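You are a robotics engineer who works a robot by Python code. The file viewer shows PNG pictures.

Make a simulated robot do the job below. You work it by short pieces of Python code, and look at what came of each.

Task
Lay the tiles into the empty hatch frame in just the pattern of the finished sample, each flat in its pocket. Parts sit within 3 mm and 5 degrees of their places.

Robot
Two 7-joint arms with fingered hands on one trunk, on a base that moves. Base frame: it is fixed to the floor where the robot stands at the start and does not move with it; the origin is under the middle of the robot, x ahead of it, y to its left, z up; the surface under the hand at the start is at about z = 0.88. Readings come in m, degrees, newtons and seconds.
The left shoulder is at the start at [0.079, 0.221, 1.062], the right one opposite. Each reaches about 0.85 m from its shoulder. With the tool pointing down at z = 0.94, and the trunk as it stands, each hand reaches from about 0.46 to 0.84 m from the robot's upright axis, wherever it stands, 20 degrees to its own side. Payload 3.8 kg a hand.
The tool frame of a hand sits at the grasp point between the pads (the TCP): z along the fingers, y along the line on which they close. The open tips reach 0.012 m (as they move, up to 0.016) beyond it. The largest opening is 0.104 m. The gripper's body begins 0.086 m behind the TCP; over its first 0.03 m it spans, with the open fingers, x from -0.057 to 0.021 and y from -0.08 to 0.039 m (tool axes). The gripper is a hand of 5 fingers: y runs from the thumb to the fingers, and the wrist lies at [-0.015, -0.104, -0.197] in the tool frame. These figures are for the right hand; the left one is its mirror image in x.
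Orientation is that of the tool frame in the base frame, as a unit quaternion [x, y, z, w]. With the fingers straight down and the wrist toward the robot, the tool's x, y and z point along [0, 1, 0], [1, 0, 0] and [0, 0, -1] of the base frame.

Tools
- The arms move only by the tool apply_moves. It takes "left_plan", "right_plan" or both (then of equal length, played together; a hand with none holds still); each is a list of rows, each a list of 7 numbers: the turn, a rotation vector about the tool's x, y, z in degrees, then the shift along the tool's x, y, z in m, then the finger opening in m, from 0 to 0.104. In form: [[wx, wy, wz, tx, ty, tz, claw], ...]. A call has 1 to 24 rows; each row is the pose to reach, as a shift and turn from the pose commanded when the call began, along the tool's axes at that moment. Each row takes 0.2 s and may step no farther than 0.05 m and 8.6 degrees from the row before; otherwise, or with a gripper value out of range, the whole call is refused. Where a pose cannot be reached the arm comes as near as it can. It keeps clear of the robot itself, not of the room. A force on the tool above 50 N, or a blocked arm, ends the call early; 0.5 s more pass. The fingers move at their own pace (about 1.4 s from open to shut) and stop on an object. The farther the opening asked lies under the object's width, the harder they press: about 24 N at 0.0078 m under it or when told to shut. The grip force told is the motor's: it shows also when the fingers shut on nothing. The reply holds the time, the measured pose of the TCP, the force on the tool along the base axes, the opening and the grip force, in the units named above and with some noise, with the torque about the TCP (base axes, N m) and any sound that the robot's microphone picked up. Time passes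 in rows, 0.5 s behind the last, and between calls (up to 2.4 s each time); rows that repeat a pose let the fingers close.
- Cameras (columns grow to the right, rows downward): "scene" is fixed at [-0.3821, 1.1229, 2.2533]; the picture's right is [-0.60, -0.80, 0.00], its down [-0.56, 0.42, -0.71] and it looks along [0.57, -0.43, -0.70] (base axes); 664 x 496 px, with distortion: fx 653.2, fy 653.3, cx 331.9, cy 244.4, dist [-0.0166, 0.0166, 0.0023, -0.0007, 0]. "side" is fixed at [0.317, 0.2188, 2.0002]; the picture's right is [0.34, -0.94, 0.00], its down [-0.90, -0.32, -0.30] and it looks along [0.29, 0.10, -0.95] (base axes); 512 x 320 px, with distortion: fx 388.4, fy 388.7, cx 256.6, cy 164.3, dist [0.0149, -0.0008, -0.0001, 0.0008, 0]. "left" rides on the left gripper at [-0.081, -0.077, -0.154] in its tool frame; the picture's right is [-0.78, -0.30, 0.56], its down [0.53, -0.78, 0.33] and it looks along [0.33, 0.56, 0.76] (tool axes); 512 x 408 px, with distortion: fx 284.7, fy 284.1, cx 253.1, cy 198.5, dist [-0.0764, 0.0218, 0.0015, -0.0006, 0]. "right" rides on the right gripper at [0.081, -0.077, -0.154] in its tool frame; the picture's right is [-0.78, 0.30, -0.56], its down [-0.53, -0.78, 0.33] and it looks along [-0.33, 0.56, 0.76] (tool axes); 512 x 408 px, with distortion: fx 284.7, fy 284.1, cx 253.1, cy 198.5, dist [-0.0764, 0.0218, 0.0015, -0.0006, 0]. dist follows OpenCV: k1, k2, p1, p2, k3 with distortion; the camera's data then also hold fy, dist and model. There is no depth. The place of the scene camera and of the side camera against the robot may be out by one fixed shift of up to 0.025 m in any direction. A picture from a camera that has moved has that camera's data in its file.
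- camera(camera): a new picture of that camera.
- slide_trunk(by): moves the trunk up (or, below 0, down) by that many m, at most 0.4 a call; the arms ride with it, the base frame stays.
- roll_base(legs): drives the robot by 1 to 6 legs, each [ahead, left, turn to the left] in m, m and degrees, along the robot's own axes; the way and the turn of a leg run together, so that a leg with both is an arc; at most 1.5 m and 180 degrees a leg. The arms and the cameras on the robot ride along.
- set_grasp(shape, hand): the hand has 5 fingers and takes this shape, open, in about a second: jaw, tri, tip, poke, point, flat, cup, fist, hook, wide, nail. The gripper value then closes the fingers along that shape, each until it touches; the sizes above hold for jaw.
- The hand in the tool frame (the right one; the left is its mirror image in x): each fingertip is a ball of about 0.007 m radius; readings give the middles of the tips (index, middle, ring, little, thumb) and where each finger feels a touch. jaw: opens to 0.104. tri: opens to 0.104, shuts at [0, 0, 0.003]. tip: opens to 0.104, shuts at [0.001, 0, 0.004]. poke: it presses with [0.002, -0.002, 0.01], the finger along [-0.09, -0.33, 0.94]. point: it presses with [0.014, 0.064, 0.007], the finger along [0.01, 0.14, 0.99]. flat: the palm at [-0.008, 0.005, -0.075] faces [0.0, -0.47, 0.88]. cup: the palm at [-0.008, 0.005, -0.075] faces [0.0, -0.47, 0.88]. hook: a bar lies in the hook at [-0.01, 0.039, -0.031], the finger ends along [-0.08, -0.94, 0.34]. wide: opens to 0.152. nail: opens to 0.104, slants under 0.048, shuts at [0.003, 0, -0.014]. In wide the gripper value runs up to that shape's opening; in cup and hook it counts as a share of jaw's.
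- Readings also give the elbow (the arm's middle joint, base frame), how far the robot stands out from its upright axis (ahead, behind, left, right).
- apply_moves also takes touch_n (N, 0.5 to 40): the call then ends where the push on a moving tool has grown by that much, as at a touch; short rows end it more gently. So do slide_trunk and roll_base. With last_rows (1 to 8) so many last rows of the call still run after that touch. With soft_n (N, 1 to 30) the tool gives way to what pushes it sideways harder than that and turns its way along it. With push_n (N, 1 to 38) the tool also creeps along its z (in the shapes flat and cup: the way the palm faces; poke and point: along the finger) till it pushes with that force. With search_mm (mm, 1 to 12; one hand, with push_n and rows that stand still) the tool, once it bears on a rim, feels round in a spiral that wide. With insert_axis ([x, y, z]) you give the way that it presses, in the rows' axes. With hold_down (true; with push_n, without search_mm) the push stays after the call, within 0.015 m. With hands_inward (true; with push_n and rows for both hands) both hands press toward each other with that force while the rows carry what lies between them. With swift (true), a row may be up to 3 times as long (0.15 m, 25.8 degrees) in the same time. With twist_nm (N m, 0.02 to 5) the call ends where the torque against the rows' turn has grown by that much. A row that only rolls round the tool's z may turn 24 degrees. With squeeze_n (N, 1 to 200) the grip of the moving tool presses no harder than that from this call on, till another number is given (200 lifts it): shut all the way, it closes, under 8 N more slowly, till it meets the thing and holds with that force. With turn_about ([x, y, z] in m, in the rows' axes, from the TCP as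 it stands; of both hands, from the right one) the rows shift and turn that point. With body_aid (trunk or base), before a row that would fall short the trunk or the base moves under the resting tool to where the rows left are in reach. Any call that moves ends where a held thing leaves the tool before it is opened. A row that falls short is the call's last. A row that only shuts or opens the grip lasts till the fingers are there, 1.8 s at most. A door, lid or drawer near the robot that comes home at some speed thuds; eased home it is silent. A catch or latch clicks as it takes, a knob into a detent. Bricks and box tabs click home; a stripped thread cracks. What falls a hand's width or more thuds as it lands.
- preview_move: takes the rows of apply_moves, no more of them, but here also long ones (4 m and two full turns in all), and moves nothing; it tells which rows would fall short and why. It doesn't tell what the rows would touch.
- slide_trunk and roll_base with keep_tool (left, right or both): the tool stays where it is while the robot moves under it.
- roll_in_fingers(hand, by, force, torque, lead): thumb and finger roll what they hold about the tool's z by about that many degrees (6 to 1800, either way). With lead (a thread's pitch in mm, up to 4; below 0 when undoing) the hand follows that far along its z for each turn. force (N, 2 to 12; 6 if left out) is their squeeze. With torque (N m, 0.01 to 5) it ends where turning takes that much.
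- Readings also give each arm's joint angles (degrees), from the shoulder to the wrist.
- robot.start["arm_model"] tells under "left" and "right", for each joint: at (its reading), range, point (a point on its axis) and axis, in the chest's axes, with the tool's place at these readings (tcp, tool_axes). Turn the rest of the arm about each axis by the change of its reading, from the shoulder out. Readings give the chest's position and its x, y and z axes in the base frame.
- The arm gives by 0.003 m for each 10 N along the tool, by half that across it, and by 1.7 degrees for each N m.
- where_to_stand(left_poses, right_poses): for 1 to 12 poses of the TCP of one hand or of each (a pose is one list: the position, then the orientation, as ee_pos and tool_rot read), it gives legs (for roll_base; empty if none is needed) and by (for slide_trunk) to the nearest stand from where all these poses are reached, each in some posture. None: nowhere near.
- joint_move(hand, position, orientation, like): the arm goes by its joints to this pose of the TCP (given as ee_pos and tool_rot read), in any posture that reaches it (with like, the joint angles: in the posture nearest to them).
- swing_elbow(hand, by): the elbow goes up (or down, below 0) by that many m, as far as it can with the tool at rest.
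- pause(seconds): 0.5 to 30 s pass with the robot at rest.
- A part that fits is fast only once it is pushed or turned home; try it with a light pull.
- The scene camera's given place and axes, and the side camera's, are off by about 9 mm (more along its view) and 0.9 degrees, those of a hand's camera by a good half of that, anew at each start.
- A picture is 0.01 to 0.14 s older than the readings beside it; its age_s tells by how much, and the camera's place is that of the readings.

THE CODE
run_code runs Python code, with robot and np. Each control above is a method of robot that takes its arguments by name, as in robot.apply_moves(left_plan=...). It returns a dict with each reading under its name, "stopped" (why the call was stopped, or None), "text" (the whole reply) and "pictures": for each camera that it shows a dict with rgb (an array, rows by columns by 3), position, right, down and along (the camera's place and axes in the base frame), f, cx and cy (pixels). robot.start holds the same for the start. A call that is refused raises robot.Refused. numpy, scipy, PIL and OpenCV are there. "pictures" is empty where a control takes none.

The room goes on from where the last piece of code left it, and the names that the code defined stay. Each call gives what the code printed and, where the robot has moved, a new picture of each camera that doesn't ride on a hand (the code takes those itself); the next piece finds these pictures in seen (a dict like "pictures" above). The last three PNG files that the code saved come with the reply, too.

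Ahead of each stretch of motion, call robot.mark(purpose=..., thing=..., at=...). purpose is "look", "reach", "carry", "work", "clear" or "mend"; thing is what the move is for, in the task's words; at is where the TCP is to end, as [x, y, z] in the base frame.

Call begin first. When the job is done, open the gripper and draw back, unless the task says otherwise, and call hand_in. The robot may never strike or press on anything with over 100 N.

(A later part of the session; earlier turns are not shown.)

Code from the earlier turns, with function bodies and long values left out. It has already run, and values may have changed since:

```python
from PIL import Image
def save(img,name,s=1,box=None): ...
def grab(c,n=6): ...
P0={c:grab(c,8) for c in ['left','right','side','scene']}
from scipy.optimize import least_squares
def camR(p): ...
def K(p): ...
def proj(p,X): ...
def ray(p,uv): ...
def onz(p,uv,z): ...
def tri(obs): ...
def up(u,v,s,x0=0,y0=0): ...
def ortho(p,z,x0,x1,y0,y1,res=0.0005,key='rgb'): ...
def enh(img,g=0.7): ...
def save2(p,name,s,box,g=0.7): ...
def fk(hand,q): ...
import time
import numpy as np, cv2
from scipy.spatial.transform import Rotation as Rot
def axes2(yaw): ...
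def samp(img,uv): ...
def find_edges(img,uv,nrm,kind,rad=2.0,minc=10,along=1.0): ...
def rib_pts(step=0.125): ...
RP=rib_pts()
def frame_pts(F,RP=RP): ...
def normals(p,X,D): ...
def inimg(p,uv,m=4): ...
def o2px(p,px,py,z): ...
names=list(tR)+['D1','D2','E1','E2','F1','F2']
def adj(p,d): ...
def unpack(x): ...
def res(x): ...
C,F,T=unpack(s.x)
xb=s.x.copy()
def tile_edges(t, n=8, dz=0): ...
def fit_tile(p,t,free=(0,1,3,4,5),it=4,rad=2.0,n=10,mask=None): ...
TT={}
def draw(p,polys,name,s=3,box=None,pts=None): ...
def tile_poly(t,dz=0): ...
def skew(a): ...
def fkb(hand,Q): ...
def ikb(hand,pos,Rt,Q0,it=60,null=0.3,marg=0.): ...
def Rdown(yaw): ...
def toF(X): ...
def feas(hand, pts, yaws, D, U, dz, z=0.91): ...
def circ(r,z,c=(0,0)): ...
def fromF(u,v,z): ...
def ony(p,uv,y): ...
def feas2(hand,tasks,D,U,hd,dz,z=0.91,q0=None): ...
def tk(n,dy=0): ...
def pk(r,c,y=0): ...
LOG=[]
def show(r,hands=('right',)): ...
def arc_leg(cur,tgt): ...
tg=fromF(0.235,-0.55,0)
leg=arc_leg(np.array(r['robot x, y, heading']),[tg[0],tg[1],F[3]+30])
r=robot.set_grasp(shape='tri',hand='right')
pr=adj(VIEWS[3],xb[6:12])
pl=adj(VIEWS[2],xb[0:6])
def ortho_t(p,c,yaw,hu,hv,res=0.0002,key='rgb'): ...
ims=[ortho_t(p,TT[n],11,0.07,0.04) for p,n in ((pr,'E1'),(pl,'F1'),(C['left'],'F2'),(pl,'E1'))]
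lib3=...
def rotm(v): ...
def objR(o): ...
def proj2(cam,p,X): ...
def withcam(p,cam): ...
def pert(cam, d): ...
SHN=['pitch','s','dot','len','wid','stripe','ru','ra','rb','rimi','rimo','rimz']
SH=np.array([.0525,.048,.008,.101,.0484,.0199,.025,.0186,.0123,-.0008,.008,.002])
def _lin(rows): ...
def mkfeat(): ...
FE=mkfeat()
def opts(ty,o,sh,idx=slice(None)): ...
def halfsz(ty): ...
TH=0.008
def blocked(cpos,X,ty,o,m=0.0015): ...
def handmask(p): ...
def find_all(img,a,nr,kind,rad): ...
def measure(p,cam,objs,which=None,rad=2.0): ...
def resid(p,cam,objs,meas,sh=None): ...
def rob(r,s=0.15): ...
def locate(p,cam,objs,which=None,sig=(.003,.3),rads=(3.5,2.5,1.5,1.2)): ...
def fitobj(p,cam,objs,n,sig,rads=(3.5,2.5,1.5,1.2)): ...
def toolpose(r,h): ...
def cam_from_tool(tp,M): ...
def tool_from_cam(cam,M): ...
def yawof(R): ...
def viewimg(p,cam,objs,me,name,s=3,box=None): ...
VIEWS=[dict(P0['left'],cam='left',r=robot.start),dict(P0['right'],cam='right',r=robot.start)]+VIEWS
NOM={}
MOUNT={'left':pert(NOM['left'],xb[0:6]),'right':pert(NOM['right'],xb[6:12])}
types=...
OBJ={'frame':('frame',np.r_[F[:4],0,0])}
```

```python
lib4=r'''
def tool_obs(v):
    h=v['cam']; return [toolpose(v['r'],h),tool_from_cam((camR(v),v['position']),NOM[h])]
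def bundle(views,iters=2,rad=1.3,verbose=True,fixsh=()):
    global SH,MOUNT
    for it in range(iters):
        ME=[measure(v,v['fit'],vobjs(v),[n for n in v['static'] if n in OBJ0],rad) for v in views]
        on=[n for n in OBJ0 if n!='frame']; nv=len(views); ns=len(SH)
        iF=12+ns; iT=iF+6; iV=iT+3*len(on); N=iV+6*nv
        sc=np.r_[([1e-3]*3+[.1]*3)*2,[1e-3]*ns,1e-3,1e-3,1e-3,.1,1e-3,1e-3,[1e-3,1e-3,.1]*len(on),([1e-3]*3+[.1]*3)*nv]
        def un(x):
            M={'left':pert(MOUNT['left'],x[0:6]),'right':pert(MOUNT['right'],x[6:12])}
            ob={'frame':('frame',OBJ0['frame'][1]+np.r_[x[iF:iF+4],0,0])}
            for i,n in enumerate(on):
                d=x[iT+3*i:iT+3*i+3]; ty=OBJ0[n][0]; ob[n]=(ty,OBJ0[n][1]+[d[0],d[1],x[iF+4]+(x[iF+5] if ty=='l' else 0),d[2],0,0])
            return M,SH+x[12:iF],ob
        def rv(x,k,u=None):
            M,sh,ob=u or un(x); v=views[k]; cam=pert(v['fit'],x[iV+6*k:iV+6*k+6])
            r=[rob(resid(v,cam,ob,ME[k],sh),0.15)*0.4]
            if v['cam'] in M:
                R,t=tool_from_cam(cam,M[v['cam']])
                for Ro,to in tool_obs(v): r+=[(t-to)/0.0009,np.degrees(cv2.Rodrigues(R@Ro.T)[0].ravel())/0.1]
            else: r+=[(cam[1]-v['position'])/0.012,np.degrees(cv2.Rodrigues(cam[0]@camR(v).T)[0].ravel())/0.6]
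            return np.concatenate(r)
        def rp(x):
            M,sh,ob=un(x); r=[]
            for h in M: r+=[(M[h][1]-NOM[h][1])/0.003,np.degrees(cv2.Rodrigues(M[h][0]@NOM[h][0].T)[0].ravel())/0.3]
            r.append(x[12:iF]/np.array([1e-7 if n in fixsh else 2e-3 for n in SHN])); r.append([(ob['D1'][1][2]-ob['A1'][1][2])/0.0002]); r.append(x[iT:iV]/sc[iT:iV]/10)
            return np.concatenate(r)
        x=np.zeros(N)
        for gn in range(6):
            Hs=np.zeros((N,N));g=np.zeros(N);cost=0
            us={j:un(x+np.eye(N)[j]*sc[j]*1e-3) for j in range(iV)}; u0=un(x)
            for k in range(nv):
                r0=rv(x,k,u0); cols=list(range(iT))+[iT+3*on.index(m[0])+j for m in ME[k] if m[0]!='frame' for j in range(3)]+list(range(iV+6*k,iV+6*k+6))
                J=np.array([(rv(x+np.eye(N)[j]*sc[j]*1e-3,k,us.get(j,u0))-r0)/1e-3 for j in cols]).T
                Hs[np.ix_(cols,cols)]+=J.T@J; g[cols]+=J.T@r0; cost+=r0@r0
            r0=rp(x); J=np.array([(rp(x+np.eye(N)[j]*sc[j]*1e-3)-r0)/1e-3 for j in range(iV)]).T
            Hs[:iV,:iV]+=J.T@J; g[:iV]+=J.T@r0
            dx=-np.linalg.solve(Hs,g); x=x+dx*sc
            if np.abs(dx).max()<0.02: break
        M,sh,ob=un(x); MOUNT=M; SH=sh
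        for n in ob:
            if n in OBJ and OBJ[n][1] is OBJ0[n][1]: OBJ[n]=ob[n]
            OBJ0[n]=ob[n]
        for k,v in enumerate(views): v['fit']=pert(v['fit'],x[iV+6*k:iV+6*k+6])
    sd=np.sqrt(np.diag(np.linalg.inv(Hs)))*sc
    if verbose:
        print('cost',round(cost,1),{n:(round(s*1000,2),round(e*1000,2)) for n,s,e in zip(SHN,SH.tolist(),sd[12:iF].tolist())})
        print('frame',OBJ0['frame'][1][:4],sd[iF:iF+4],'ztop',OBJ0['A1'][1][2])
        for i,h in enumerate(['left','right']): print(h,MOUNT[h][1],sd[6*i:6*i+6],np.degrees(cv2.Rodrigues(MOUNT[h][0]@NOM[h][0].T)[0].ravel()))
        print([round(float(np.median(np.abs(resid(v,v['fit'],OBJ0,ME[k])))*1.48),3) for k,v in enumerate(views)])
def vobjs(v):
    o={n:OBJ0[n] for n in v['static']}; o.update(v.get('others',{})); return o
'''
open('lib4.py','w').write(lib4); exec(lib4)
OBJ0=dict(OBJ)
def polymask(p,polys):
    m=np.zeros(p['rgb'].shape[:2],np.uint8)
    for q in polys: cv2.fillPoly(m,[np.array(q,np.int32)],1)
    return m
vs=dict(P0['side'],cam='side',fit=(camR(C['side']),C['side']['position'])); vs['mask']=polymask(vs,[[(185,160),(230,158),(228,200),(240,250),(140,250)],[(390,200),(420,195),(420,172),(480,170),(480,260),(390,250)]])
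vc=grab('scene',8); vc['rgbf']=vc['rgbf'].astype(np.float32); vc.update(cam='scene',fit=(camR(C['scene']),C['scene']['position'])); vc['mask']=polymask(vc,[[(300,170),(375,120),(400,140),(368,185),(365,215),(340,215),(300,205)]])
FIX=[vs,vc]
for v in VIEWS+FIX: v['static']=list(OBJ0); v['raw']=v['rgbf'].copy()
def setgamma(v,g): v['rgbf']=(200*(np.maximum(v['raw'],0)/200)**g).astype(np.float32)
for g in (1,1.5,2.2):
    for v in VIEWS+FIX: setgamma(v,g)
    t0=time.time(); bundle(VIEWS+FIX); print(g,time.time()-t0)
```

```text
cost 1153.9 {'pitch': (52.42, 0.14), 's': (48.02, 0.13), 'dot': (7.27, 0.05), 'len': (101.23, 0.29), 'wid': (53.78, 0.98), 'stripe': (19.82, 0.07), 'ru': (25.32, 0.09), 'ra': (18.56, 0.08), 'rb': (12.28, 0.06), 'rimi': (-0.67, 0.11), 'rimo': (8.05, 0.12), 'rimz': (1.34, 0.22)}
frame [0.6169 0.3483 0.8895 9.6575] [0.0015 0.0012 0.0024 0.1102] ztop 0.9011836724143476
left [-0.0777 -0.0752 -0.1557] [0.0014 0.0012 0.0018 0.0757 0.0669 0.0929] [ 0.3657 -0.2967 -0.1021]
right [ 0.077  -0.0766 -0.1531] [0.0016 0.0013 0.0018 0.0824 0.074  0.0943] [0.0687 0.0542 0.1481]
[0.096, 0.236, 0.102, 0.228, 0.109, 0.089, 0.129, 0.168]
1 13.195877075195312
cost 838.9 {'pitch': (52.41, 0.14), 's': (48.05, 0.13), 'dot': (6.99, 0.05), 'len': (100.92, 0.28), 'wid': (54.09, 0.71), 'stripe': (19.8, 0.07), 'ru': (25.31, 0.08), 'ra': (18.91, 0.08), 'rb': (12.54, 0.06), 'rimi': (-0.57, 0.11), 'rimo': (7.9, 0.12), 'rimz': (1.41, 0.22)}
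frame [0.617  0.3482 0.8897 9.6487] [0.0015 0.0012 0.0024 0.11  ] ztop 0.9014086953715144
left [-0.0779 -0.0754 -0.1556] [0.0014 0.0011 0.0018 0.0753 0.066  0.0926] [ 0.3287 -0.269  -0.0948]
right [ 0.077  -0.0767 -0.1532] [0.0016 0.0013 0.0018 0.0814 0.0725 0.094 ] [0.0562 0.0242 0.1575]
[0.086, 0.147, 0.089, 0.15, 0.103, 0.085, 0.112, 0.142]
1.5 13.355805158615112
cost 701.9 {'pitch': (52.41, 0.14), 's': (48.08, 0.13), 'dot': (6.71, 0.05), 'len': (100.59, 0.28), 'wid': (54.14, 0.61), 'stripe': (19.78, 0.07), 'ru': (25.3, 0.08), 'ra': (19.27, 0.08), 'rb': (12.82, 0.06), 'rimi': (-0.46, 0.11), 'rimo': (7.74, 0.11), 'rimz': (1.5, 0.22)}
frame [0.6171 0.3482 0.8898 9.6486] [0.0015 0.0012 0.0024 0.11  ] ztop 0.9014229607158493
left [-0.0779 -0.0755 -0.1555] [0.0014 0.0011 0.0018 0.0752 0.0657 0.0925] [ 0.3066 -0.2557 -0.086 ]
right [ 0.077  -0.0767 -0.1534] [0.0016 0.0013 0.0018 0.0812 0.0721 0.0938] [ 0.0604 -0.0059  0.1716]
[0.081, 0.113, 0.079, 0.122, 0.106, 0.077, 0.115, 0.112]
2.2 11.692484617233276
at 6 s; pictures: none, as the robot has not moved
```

```python
SH[SHN.index('wid')]=0.048
lib5=r'''
def meanpose(ps):
    return Rot.from_matrix([p[0] for p in ps]).mean().as_matrix(),np.mean([p[1] for p in ps],0)
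def rel_rows(h,poses,grips):
    R0,p0=CMD[h]
    return [[float(x) for x in np.r_[np.degrees(Rot.from_matrix(R0.T@R).as_rotvec()),R0.T@(p-p0),g]] for (R,p),g in zip(poses,grips)]
def ease(n,a=0.3,b=0.35):
    t=(np.arange(2000)+.5)/2000
    v=np.minimum(1,np.minimum(t/a if a else 1,(1-t)/b if b else 1)); s=np.r_[0,np.cumsum(v)]; s/=s[-1]
    return np.interp(np.arange(1,n+1)/n,np.arange(2001)/2000,s)
def path(A,B,up0=0.,up1=0.,vmax=0.042,wmax=8.0,nmin=2,a=0.3,b=0.35,rot=(0.0,1.0)):
    """Bezier from pose A to pose B which leaves upward and arrives downward"""
    t=np.linspace(0,1,1500)[:,None]; z=np.array([0,0,1.])
    if up0 or up1:
        c=[A[1],A[1]+z*up0*.55,A[1]+z*up0,B[1]+z*up1,B[1]+z*up1*.55,B[1]]
        if not up0: c=[A[1],A[1]+(B[1]+z*up1-A[1])*.2,A[1]+(B[1]+z*up1-A[1])*.4]+c[3:]
    else: c=[A[1]+(B[1]-A[1])*k/5 for k in range(6)]
    X=sum(bc*t**k*(1-t)**(5-k)*c[k] for k,bc in enumerate((1,5,10,10,5,1)))
    rv=Rot.from_matrix(B[0]@A[0].T).as_rotvec(); ang=np.degrees(np.linalg.norm(rv))
    f=t[:,0]; f=f**3*(10-15*f+6*f*f) if (up0 and up1) else f
    ds=np.hypot(np.linalg.norm(np.diff(X,axis=0),axis=1)/vmax,0)*1.0
    ds=np.maximum(ds,np.diff(f)*ang/wmax)+1e-9
    S=np.r_[0,np.cumsum(ds)]
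    n=max(nmin,int(np.ceil(S[-1]/(1-a/2-b/2))))
    tt=np.interp(ease(n,a,b)*S[-1],S,t[:,0])
    return [(Rot.from_rotvec(rv*np.interp(q,t[:,0],f)).as_matrix()@A[0],np.array([np.interp(q,t[:,0],X[:,i]) for i in range(3)])) for q in tt]
def run(h,poses,grips,check=False,**kw):
    if np.isscalar(grips): grips=[grips]*len(poses)
    rows=rel_rows(h,poses,grips)
    if check:
        pv=robot.preview_move(**{h+'_plan':rows}); return pv
    r=robot.apply_moves(**{h+'_plan':rows},**kw); LOG.append(r); ST['r']=r; GRIP[h]=grips[-1]
    if r['stopped'] is None: CMD[h]=poses[-1]
    else: CMD[h]=(poses[-1][0],toolpose(r,h)[1]); print('STOPPED',r['stopped'])
    return r
def snap(h,n=4):
    v=grab(h,n); v['cam']=h; v['r']=ST['r']; v['raw']=v['rgbf'].astype(np.float32); setgamma(v,2.2); v['cmd']=CMD[h]
    v['guess']=cam_from_tool(meanpose(tool_obs(v)),MOUNT[h]); return v
def fmt(tp): return '%s yaw %.2f tilt %s'%(np.round(tp[1]*1000,2),yawof(tp[0]),np.round(np.degrees(tp[0][:2,2]),2))
'''
open('lib5.py','w').write(lib5); exec(lib5)
ST={'r':r}; GRIP={'left':0.104,'right':0.104}
CMD={}
for h,v in (('left',VIEWS[4]),('right',VIEWS[5])):
    tp=tool_from_cam(v['fit'],MOUNT[h]); print(h,fmt(tp)); CMD[h]=(Rdown(yawof(tp[0])),tp[1])
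o=OBJ['B2'][1]
ps=path(CMD['right'],(Rdown(o[3]),o[:3]+[0,0,0.035]),0,0.09)
for R,p in ps: print(p,round(yawof(R),1))
print(run('right',ps,0.064,check=True)['text'])
```

```text
left [ 234.79  609.58 1099.05] yaw 39.48 tilt [ 0.04 -0.05]
right [ 632.61  346.01 1136.98] yaw 39.55 tilt [ 0.08 -0.05]
[0.634  0.3419 1.1356] 39.1
[0.6382 0.3295 1.1313] 37.9
[0.6453 0.3089 1.1243] 36.0
[0.6551 0.2801 1.1142] 33.5
[0.6673 0.2443 1.1013] 30.8
[0.6798 0.2076 1.0872] 28.3
[0.6922 0.1713 1.0723] 25.9
[0.7044 0.1355 1.056 ] 23.5
[0.7164 0.1005 1.0378] 20.9
[0.7277 0.0673 1.0167] 18.0
[0.7364 0.0419 0.9939] 15.0
[0.7412 0.0276 0.9711] 11.9
[0.7427 0.0234 0.9521] 9.3
[0.7429 0.0229 0.9403] 7.7
[0.7429 0.0229 0.9364] 7.2
every row is in reach
right fingertips at the last pose, as now bent (base frame): [[0.798, 0.037, 0.934], [0.801, 0.021, 0.933], [0.737, -0.005, 0.987], [0.737, -0.015, 0.993], [0.683, 0.015, 0.935]]
at 6 s; pictures: scene, side
```

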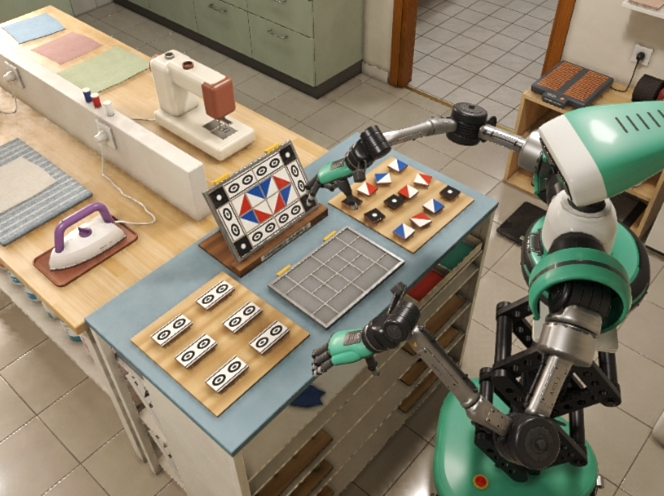

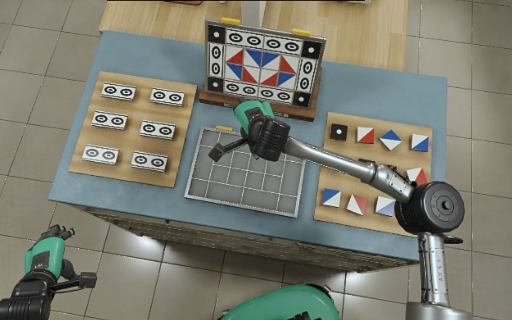

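```python
robot.mark(purpose='reach',thing='black corner tile',at=[float(o[0]),float(o[1]),0.904])
r=run('right',ps,0.064); show(r); print(r['right_fingertips'],r['chest position'])
v=snap('right',6); v['static']=list(OBJ0)
cam,me,cv,e=locate(v,v['guess'],OBJ); v['fit']=cam; VIEWS.append(v)
print([(m[0],len(m[1])) for m in me],e,np.sqrt(np.diag(cv)))
print('vis',fmt(tool_from_cam(cam,MOUNT['right'])));print('cmd',fmt(CMD['right'])); print('read',[fmt(t) for t in tool_obs(v)])
viewimg(v,cam,OBJ,me,'a.png',3)
tips=np.array(r['right_fingertips'])
def balls(v,name,s=8,box=(180,150,340,330)):
    h=v['cam']; M=MOUNT[h]; polys=[]
    for t in np.array(v['r'][h+'_fingertips']):
        d=t-M[1]; d/=np.linalg.norm(d); a=np.cross(d,[0,0,1.]);a/=np.linalg.norm(a);b=np.cross(d,a)
        polys.append([t+0.007*(np.cos(x)*a+np.sin(x)*b) for x in np.linspace(0,2*np.pi,25)])
    draw(withcam(v,M),polys,name,s,box)
balls(v,'b.png')
```

```text
t 10.1 stop=None
 right pos [0.7416 0.0214 0.9364] yaw 7.06 tilt [-0.09  0.08] F [0.5, 0.8, -0.2] w 0.0633 gf 0.0 q [67.7, 79.9, -81.1, 111.6, -137.3, 64.4, -102.1]
[[0.0082, 0.0388, 0.0048], [-0.0096, 0.0384, 0.0038], [-0.025, -0.0069, -0.0563], [-0.0372, -0.0083, -0.0617], [0.0004, -0.0391, 0.0029]] [0.1058, 0.0165, 1.2466]
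[('A1', 64), ('A2', 58), ('B1', 57), ('B2', 46), ('B3', 7), ('B4', 45), ('C1', 20), ('C2', 13), ('C3', 5)] 0.21775785333819211 [0.0002 0.0002 0.0001 0.0441 0.0462 0.0216]
vis [743.76  23.33 934.98] yaw 6.99 tilt [0.11 0.12]
cmd [742.86  22.88 936.42] yaw 7.19 tilt [0. 0.]
read ['[741.6  21.4 936.4] yaw 7.06 tilt [-0.09  0.08]', '[741.66  22.15 937.01] yaw 6.99 tilt [0.03 0.1 ]']
at 10 s; pictures: scene, side, a.png, b.png
```

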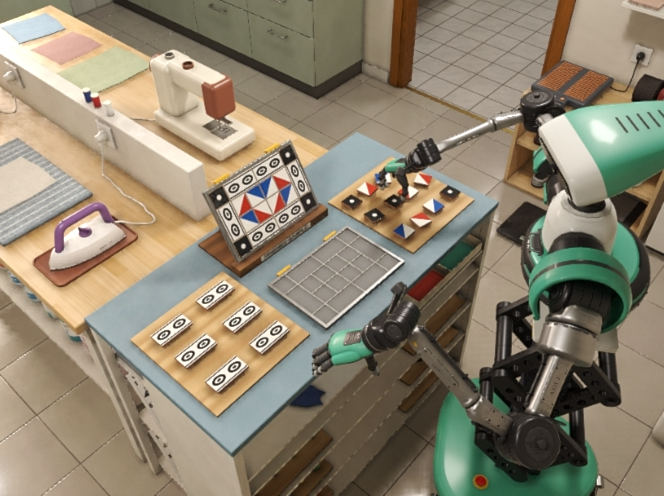

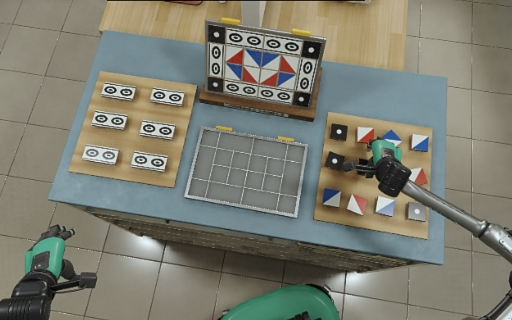

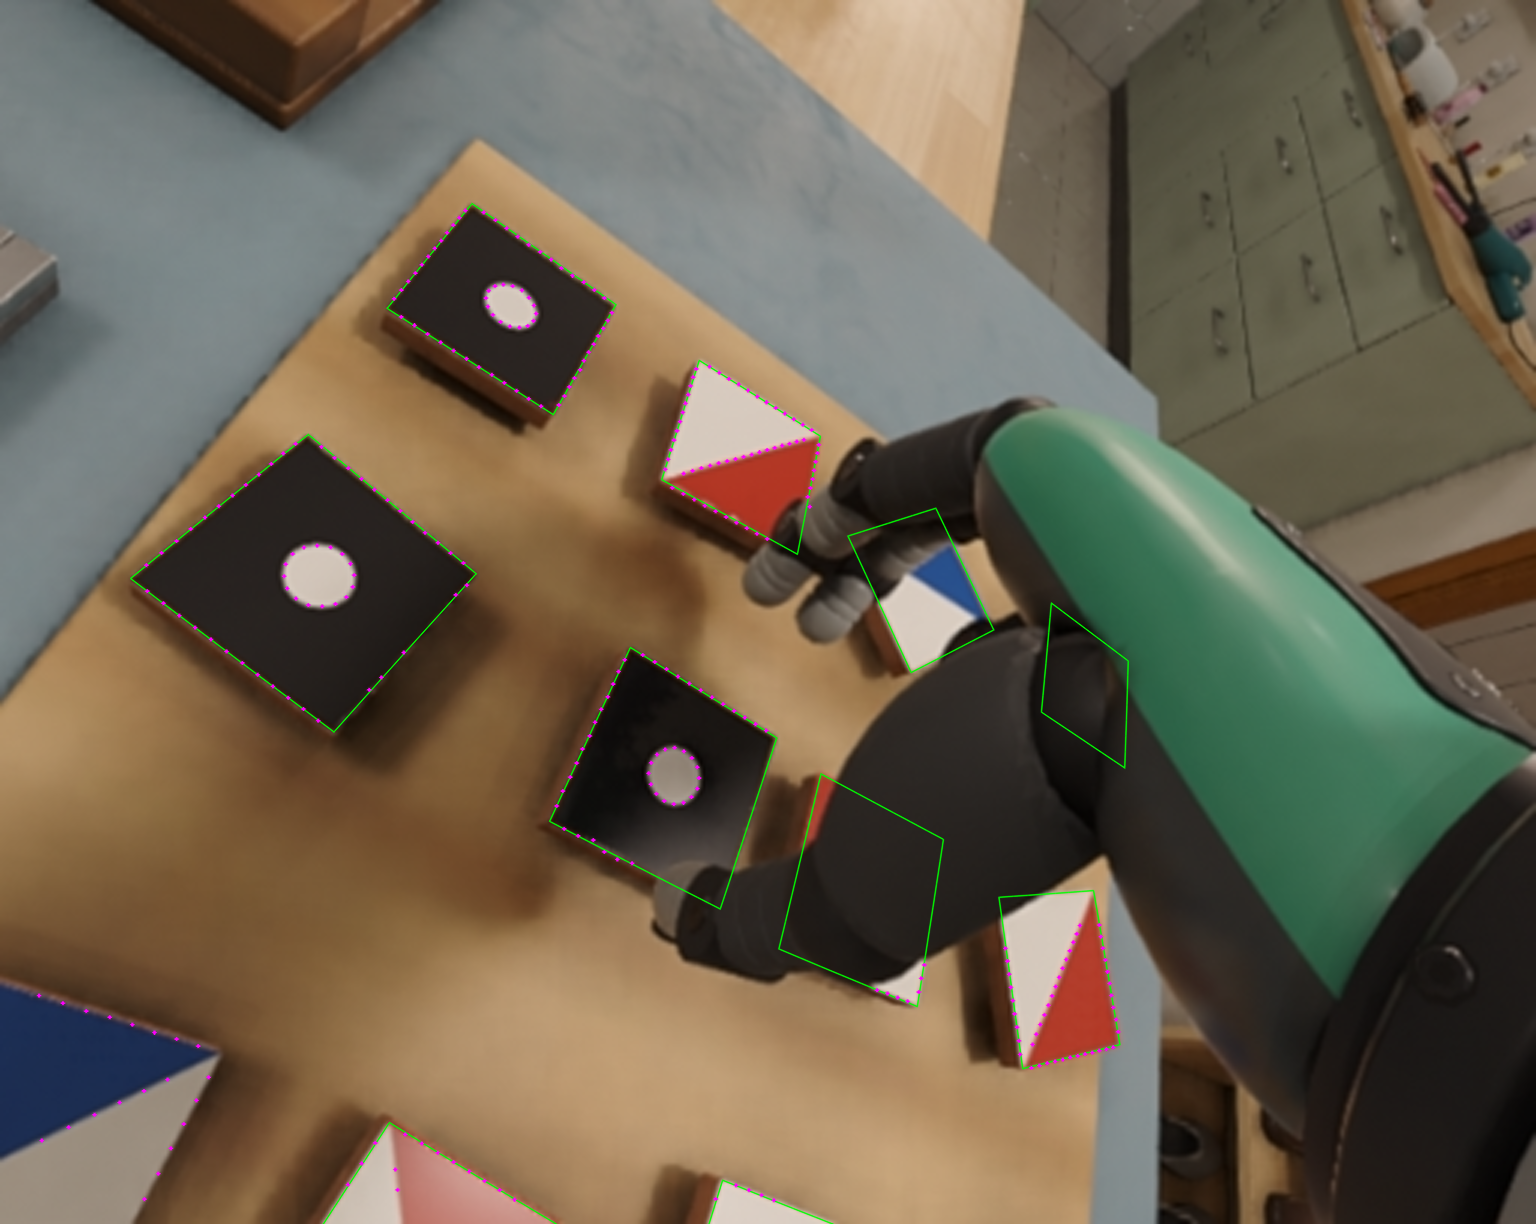

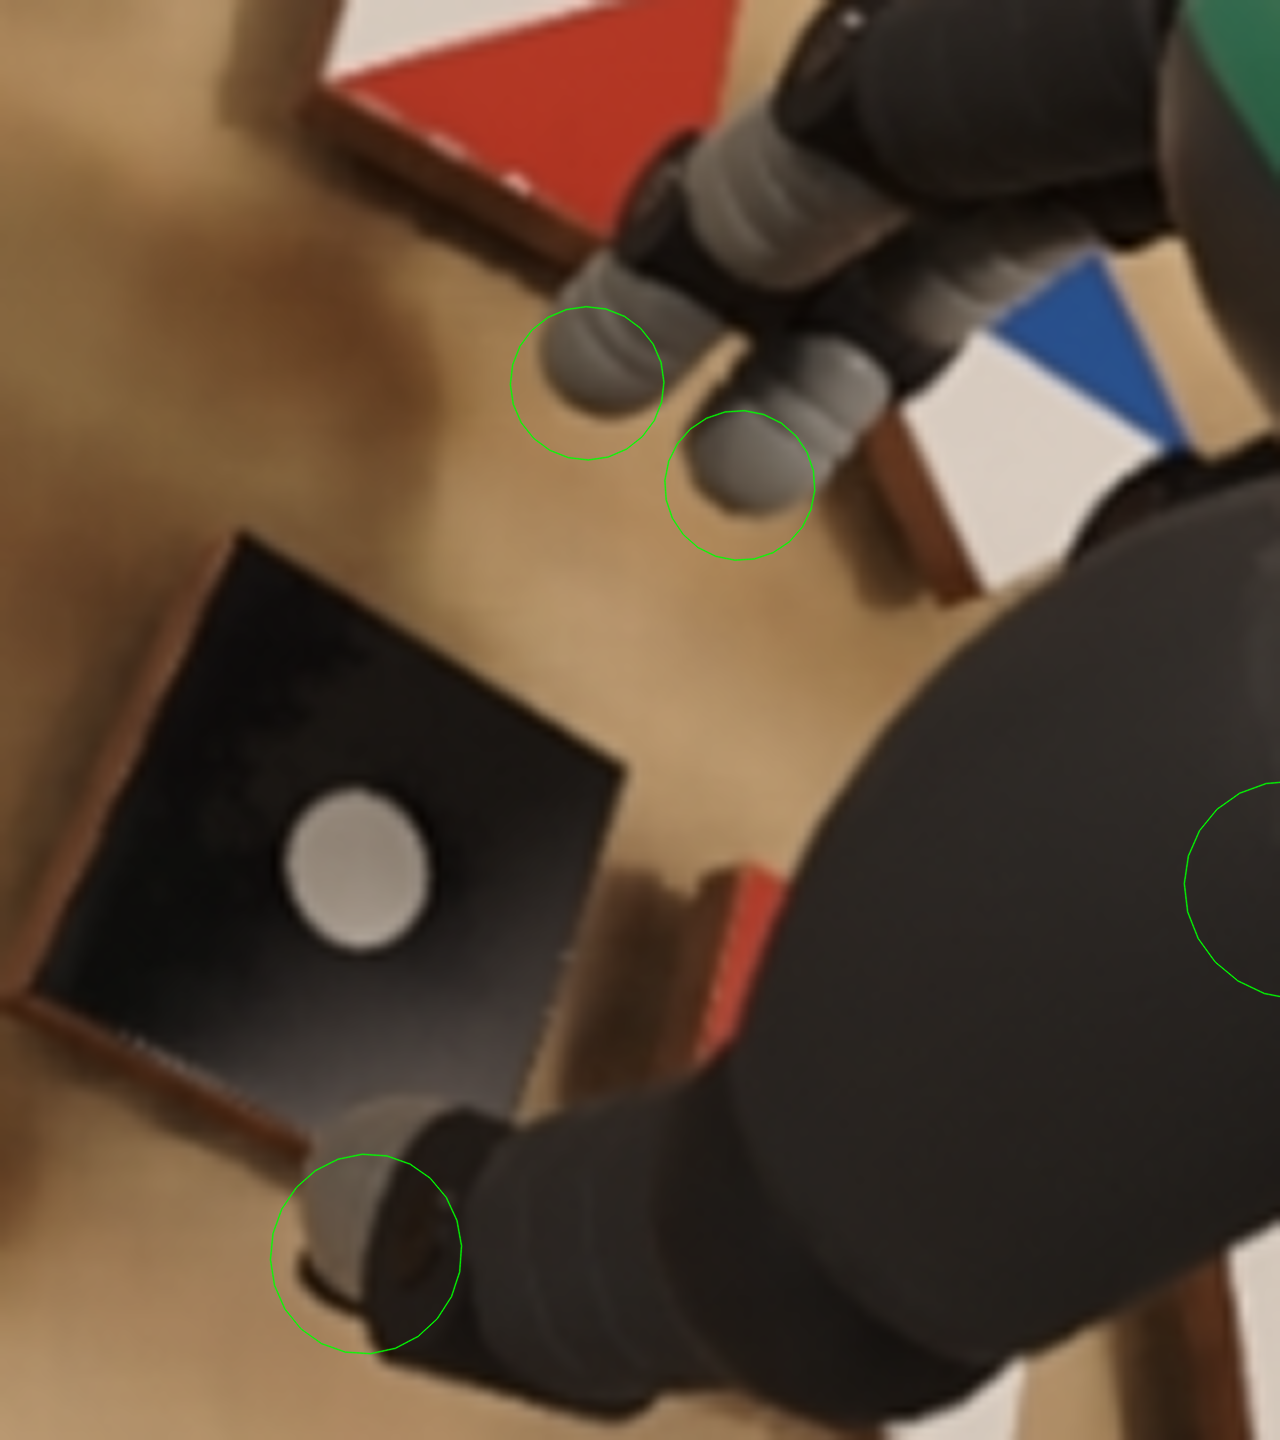

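```python
for v in VIEWS+FIX: setgamma(v,2.2)
bundle(VIEWS+FIX,fixsh=('wid',))
save2(VIEWS[6],'a.png',14,(235,165,305,225),0.8)
save2(VIEWS[5],'b.png',14,(245,150,315,210),0.8)
balls(VIEWS[1],'c.png',8,(190,130,350,370))
for k in (1,5,6):
    v=VIEWS[k]; print(k,proj2(MOUNT['right'],v,np.array(v['r']['right_fingertips']))[[0,1,4]].ravel())
```

```text
cost 766.7 {'pitch': (52.11, 0.1), 's': (47.8, 0.1), 'dot': (6.78, 0.04), 'len': (100.02, 0.22), 'wid': (48.0, 0.0), 'stripe': (19.66, 0.06), 'ru': (25.15, 0.07), 'ra': (19.16, 0.07), 'rb': (12.74, 0.06), 'rimi': (-0.46, 0.11), 'rimo': (7.69, 0.11), 'rimz': (1.5, 0.22)}
frame [0.6141 0.3467 0.8925 9.5733] [0.0012 0.0012 0.0022 0.1062] ztop 0.9040204590570649
left [-0.0789 -0.0771 -0.1561] [0.0014 0.0011 0.0017 0.0731 0.0644 0.0901] [ 0.2755 -0.2916 -0.1467]
right [ 0.0777 -0.0791 -0.1535] [0.0015 0.0013 0.0018 0.0747 0.0611 0.0885] [ 0.0762 -0.0267  0.0877]
[0.078, 0.112, 0.079, 0.121, 0.102, 0.077, 0.166, 0.115, 0.111]
1 [264.2485 176.5944 280.736  188.7346 216.6165 337.4215]
5 [263.0497 174.8798 280.3964 187.0438 216.6165 337.4215]
6 [254.4198 195.302  273.3158 207.9732 227.6295 302.5177]
at 10 s; pictures: a.png, b.png, c.png
```

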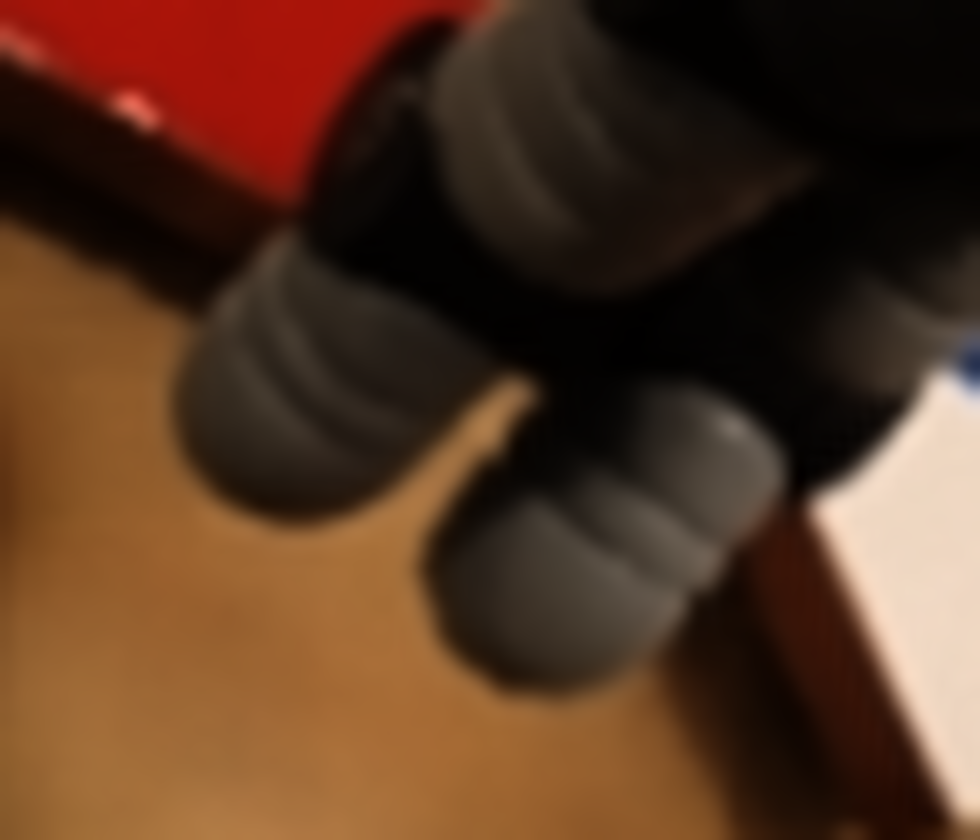

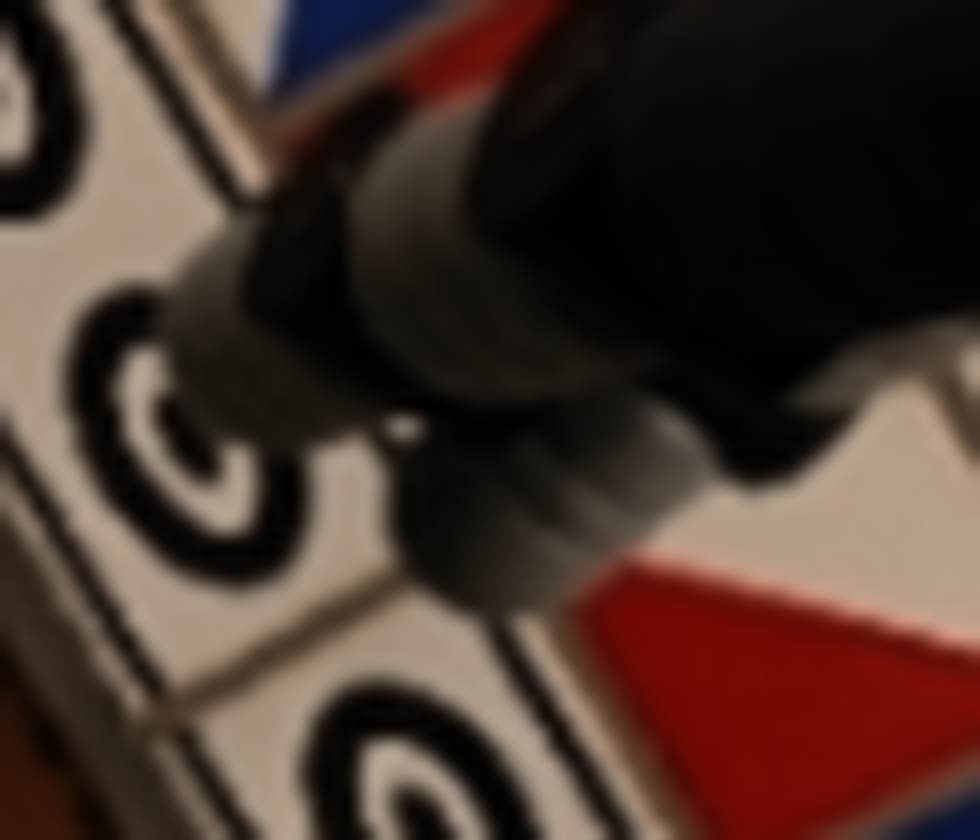

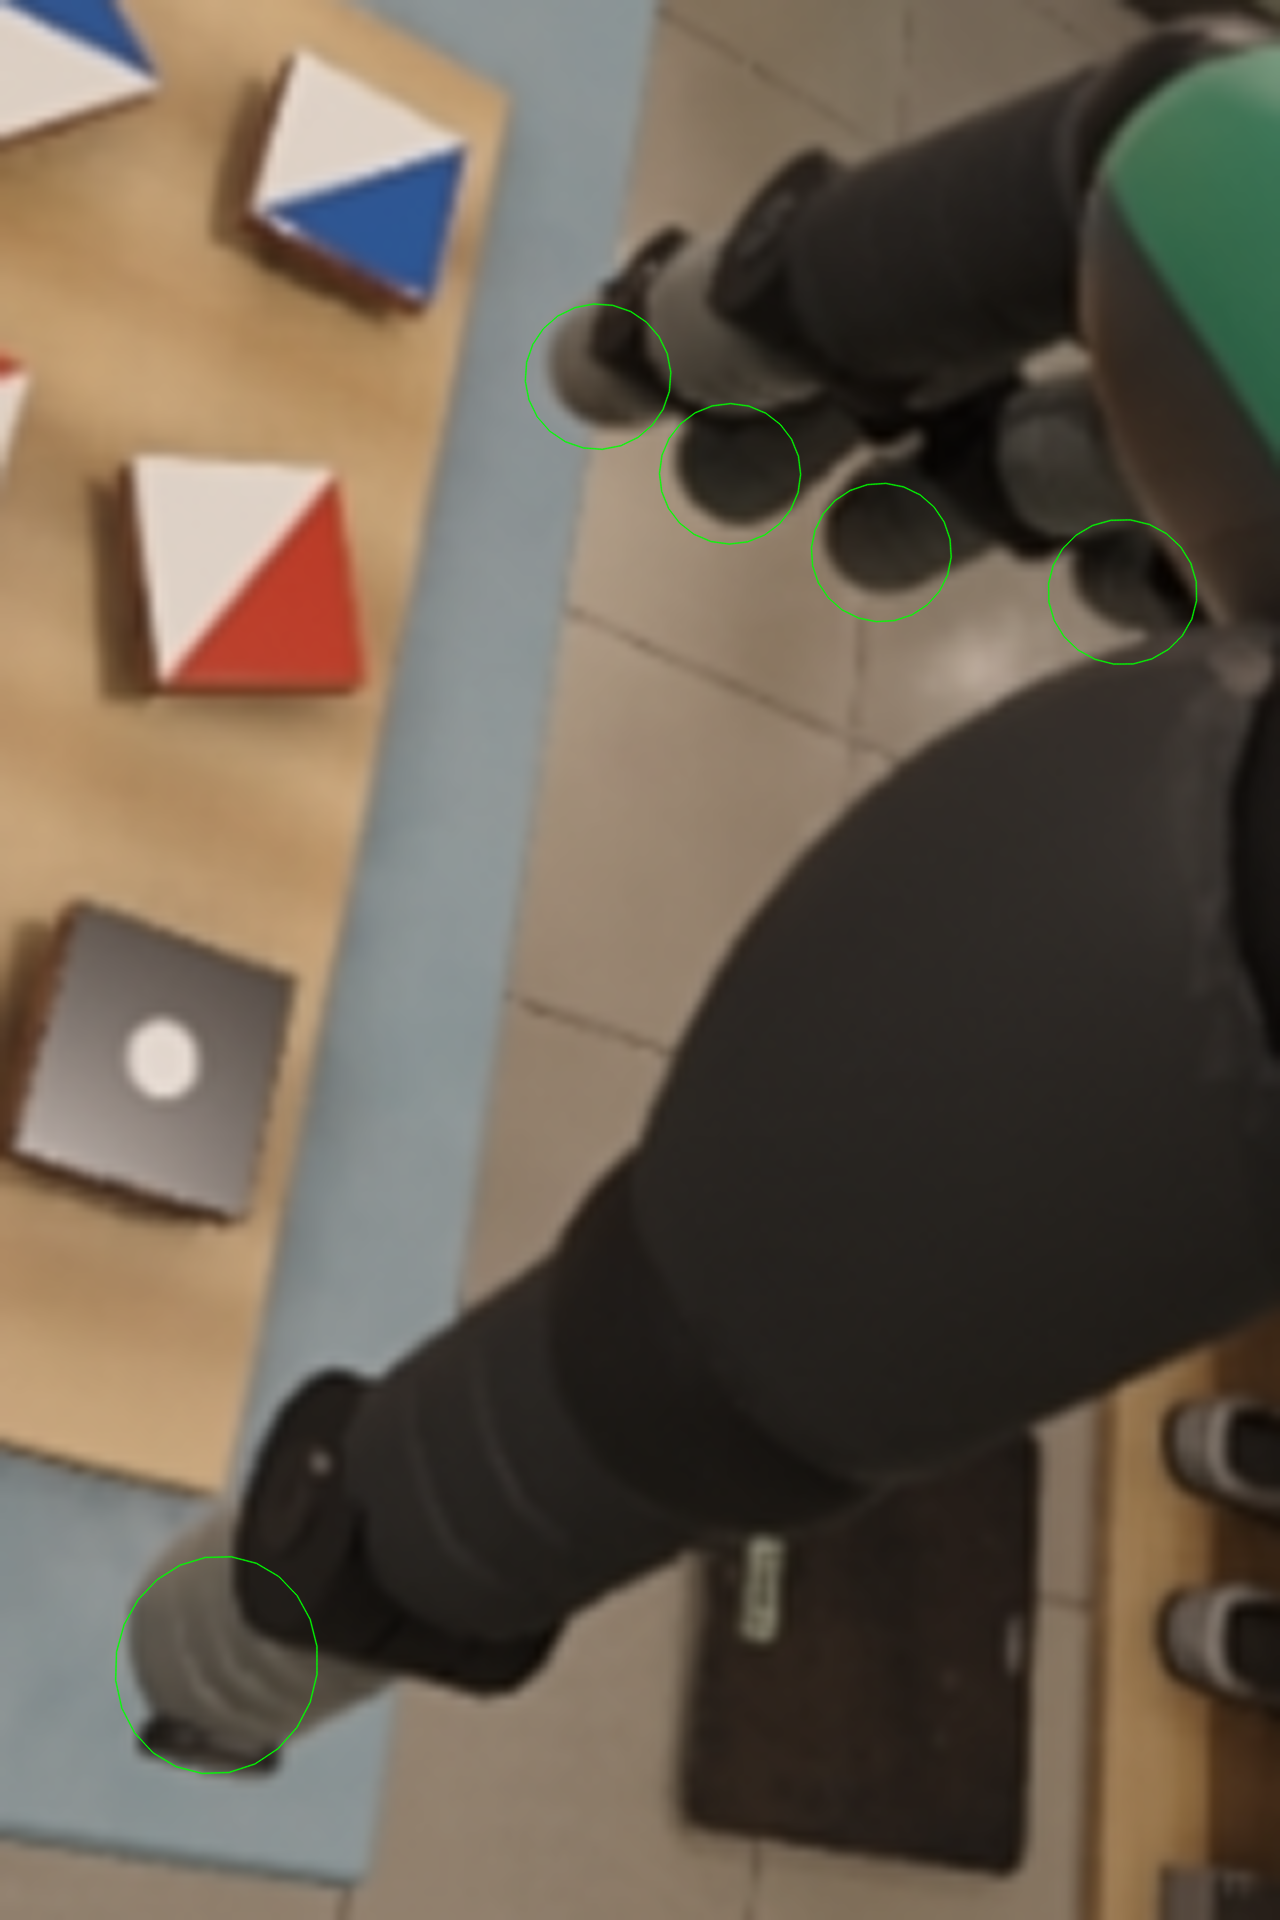

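```python
Fu,Fv=axes2(OBJ['frame'][1][3]); F=np.r_[OBJ['frame'][1][:4],SH[0]]
def cv_(v): return withcam(v,v['fit'])
# board corner, far-left, from the views
X,e=tri([(cv_(VIEWS[0]),up(264,125,5,280,0)),(cv_(VIEWS[1]),up(469,55,5,0,40)),(cv_(VIEWS[6]),up(478,139,3)),(cv_(VIEWS[5]),up(622,617,2))][:3]); print(X,e)
zt=OBJ['A1'][1][2]
# straight edges: fit offset, angle and height
def fit_line(views,p0,yaw,ext,z0,rad=2.5):
    x=np.array([0,yaw,z0])
    def pts(x):
        u,v=axes2(x[1]); c=np.r_[p0[:2],x[2]]+x[0]*v; return c+np.linspace(*ext,40)[:,None]*u,u
    for it in range(4):
        ME=[]
        for v in views:
            X,u=pts(x); p=cv_(v); a,nr=normals(p,X,u); ok=inimg(p,a)
            ai=np.clip(np.round(a),0,np.array(v['hm'].shape[::-1])-1).astype(int); ok&=v['hm'][ai[:,1],ai[:,0]]==0
            for n,(ty,o) in OBJ0.items():
                if ty!='frame': ok&=~blocked(p['position'],X,ty,o,0.004)
            off,w=find_edges(v['rgbf'],a,nr,'step',rad=rad if it<2 else 1.2,minc=4); ok&=w>0
            ME.append((p,ok,a+off[:,None]*nr,nr))
        f=lambda x:np.concatenate([((proj(p,pts(x)[0])-m)*nr).sum(1)[ok] for p,ok,m,nr in ME])
        s=least_squares(f,x,loss='soft_l1',f_scale=0.15,x_scale=[1e-3,.1,1e-3]); x=s.x
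    return x,[ok.sum() for p,ok,m,nr in ME],np.median(np.abs(s.fun)),np.sqrt(np.diag(np.linalg.inv(s.jac.T@s.jac)))*.2
print('far edge',fit_line([VIEWS[k] for k in (0,1,6)]+FIX,X,10,(0.01,0.3),X[2]),zt)
print('left edge',fit_line([VIEWS[k] for k in (1,6)],X,100,(-0.3,-0.01),X[2]),zt)
# tile thickness from the near edges
v=VIEWS[6]; p=cv_(v)
for n in ['A1','A2']:
    o=OBJ[n][1]; R=objR(o); zz=np.arange(0.003,-0.022,-0.001)
    pr=np.array([samp(v['raw'],proj(p,np.array([o[:3]+R@[t,-0.0239,z] for t in np.linspace(-.012,.012,15)]))).mean(0) for z in zz])
    print(n); print(np.c_[zz*1000,pr].round(0).T)
```

```text
[0.8795 0.1785 0.8862] [array([-0.2, -0.2]), array([0.2, 0.3]), array([-0.5,  0. ])]
far edge (array([0.    , 9.9975, 0.8868]), [np.int64(6), np.int64(40), np.int64(23), np.int64(40), np.int64(0)], np.float64(0.042273272409104765), array([0.0003, 0.0407, 0.0002])) 0.9040204590570649
left edge (array([  0.0013, 100.0407,   0.881 ]), [np.int64(28), np.int64(25)], np.float64(0.07621632845660553), array([0.0003, 0.029 , 0.0013])) 0.9040204590570649
A1
[[  3.   2.   1.   0.  -1.  -2.  -3.  -4.  -5.  -6.  -7.  -8.  -9. -10. -11. -12. -13. -14. -15. -16. -17. -18. -19. -20. -21.]
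 [ 42.  43.  52.  80.  98.  88.  76.  72.  70.  68.  65.  57.  42.  28.  23.  26.  29.  34.  44.  66.  96. 120. 132. 136. 139.]
 [ 35.  33.  37.  56.  67.  54.  41.  39.  39.  38.  37.  33.  23.  13.  12.  16.  19.  22.  29.  46.  71.  91.  99. 102. 104.]
 [ 31.  27.  27.  41.  48.  34.  21.  20.  20.  21.  21.  19.  11.   3.   3.   8.  10.  11.  15.  27.  45.  60.  64.  64.  65.]]
A2
[[  3.   2.   1.   0.  -1.  -2.  -3.  -4.  -5.  -6.  -7.  -8.  -9. -10. -11. -12. -13. -14. -15. -16. -17. -18. -19. -20. -21.]
 [164. 165. 166. 155. 122.  88.  70.  65.  64.  63.  61.  54.  45.  37.  37.  39.  43.  49.  60.  78.  98. 114. 123. 126. 127.]
 [ 52.  60.  74.  79.  63.  43.  33.  34.  35.  35.  34.  31.  24.  19.  20.  23.  26.  30.  38.  53.  70.  83.  90.  92.  93.]
 [ 35.  43.  57.  62.  45.  25.  16.  17.  19.  20.  20.  17.  11.   8.   9.  12.  14.  16.  21.  32.  45.  54.  58.  58.  58.]]
at 10 s; pictures: none, as the robot has not moved
```

```python
TH=0.009
h='right'; v=VIEWS[6]; A=tool_from_cam(v['fit'],MOUNT[h]); print(fmt(A))
# re-anchor the commanded pose to what the camera measured
CMD[h]=A
o=OBJ['B2'][1]; Rg=Rdown(o[3])
zs=list(np.linspace(A[1][2],0.905,6)[1:])+list(np.arange(0.904,0.8925,-0.001))
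ps=[(Rg,np.array([o[0],o[1],z])) for z in zs]
r=run(h,ps,0.064,touch_n=2.0); print(r['text'])
v=snap(h,6); v['static']=list(OBJ0)
cam,me,cv,e=locate(v,v['guess'],OBJ); v['fit']=cam; VIEWS.append(v)
print([(m[0],len(m[1])) for m in me],e,np.sqrt(np.diag(cv)))
print('vis',fmt(tool_from_cam(cam,MOUNT['right']))); print('read',[fmt(t) for t in tool_obs(v)])
viewimg(v,cam,OBJ,me,'a.png',3); balls(v,'b.png')
```

```text
[742.73  22.78 936.4 ] yaw 7.00 tilt [0.03 0.12]
STOPPED stopped in row 14 (right hand): the force on the tool changed by as much as was asked; the commanded pose now lies on the row's line, as far along as the tool got
t: 13.7
left_ee_pos: [0.2336, 0.6093, 1.0992]
left_tool_rot: [0.427, 0.904, 0.0, 0.0]
left_force: [0.9, -0.6, 0.7]
left_wrist_torque: [-0.03, 0.03, 0.03]
left_grip_width: 0.1038
left_grip_force: 0.2
left_shape: jaw
left_fingertips: [[-0.0061, 0.0574, 0.0028], [0.0109, 0.0592, 0.0042], [0.0282, 0.0601, 0.0001], [0.0429, 0.0568, -0.0182], [0.0005, -0.0593, 0.0022]]
left_joint angles: [20.9, 58.7, 7.3, 116.5, 57.4, -91.2, 18.8]
left_elbow: [-0.1075, 0.4547, 1.1121]
right_ee_pos: [0.7372, 0.023, 0.8991]
right_tool_rot: [0.659, 0.752, 0.001, 0.0]
right_force: [0.2, 0.9, 1.7]
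right_wrist_torque: [-0.02, -0.02, -0.01]
right_grip_width: 0.0641
right_grip_force: 0.0
right_shape: tri
right_fingertips: [[0.0082, 0.0388, 0.0048], [-0.0096, 0.0384, 0.0038], [-0.025, -0.0069, -0.0563], [-0.0372, -0.0083, -0.0617], [0.0006, -0.0403, 0.0028]]
right_touch: [-, [-0.0129, 0.0393, 0.0122], -, -, -]
right_joint angles: [64.0, 78.0, -82.9, 109.5, -141.9, 60.8, -98.6]
right_elbow: [0.5147, -0.295, 1.2016]
right joints allow a turn about the tool's z of: [300.0, -40.0]
trunk travel left (down, up): [-0.318, 0.139]
robot x, y, heading: [0.1169, 0.0231, 39.7]
stands out: [0.539, 0.363, 0.548, 0.567]
chest position: [0.1056, 0.0165, 1.2466]
chest axes: [[0.7703, 0.6356, -0.0523], [-0.6364, 0.7713, -0.0001], [0.0403, 0.0334, 0.9986]]
stopped in row 14 (right hand): the force on the tool changed by as much as was asked; the commanded pose now lies on the row's line, as far along as the tool got
[('A1', 64), ('A2', 55), ('B1', 64), ('B2', 27), ('B3', 12), ('B4', 12), ('C1', 19), ('C2', 9)] 0.17321580578235538 [0.0001 0.0001 0.0001 0.0345 0.0394 0.0207]
vis [738.92  23.2  899.17] yaw 7.50 tilt [0.16 0.1 ]
read ['[737.2  23.  899.1] yaw 7.54 tilt [0.08 0.09]', '[737.22  21.88 900.12] yaw 7.60 tilt [0.11 0.03]']
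at 14 s; pictures: scene, side, a.png, b.png
```

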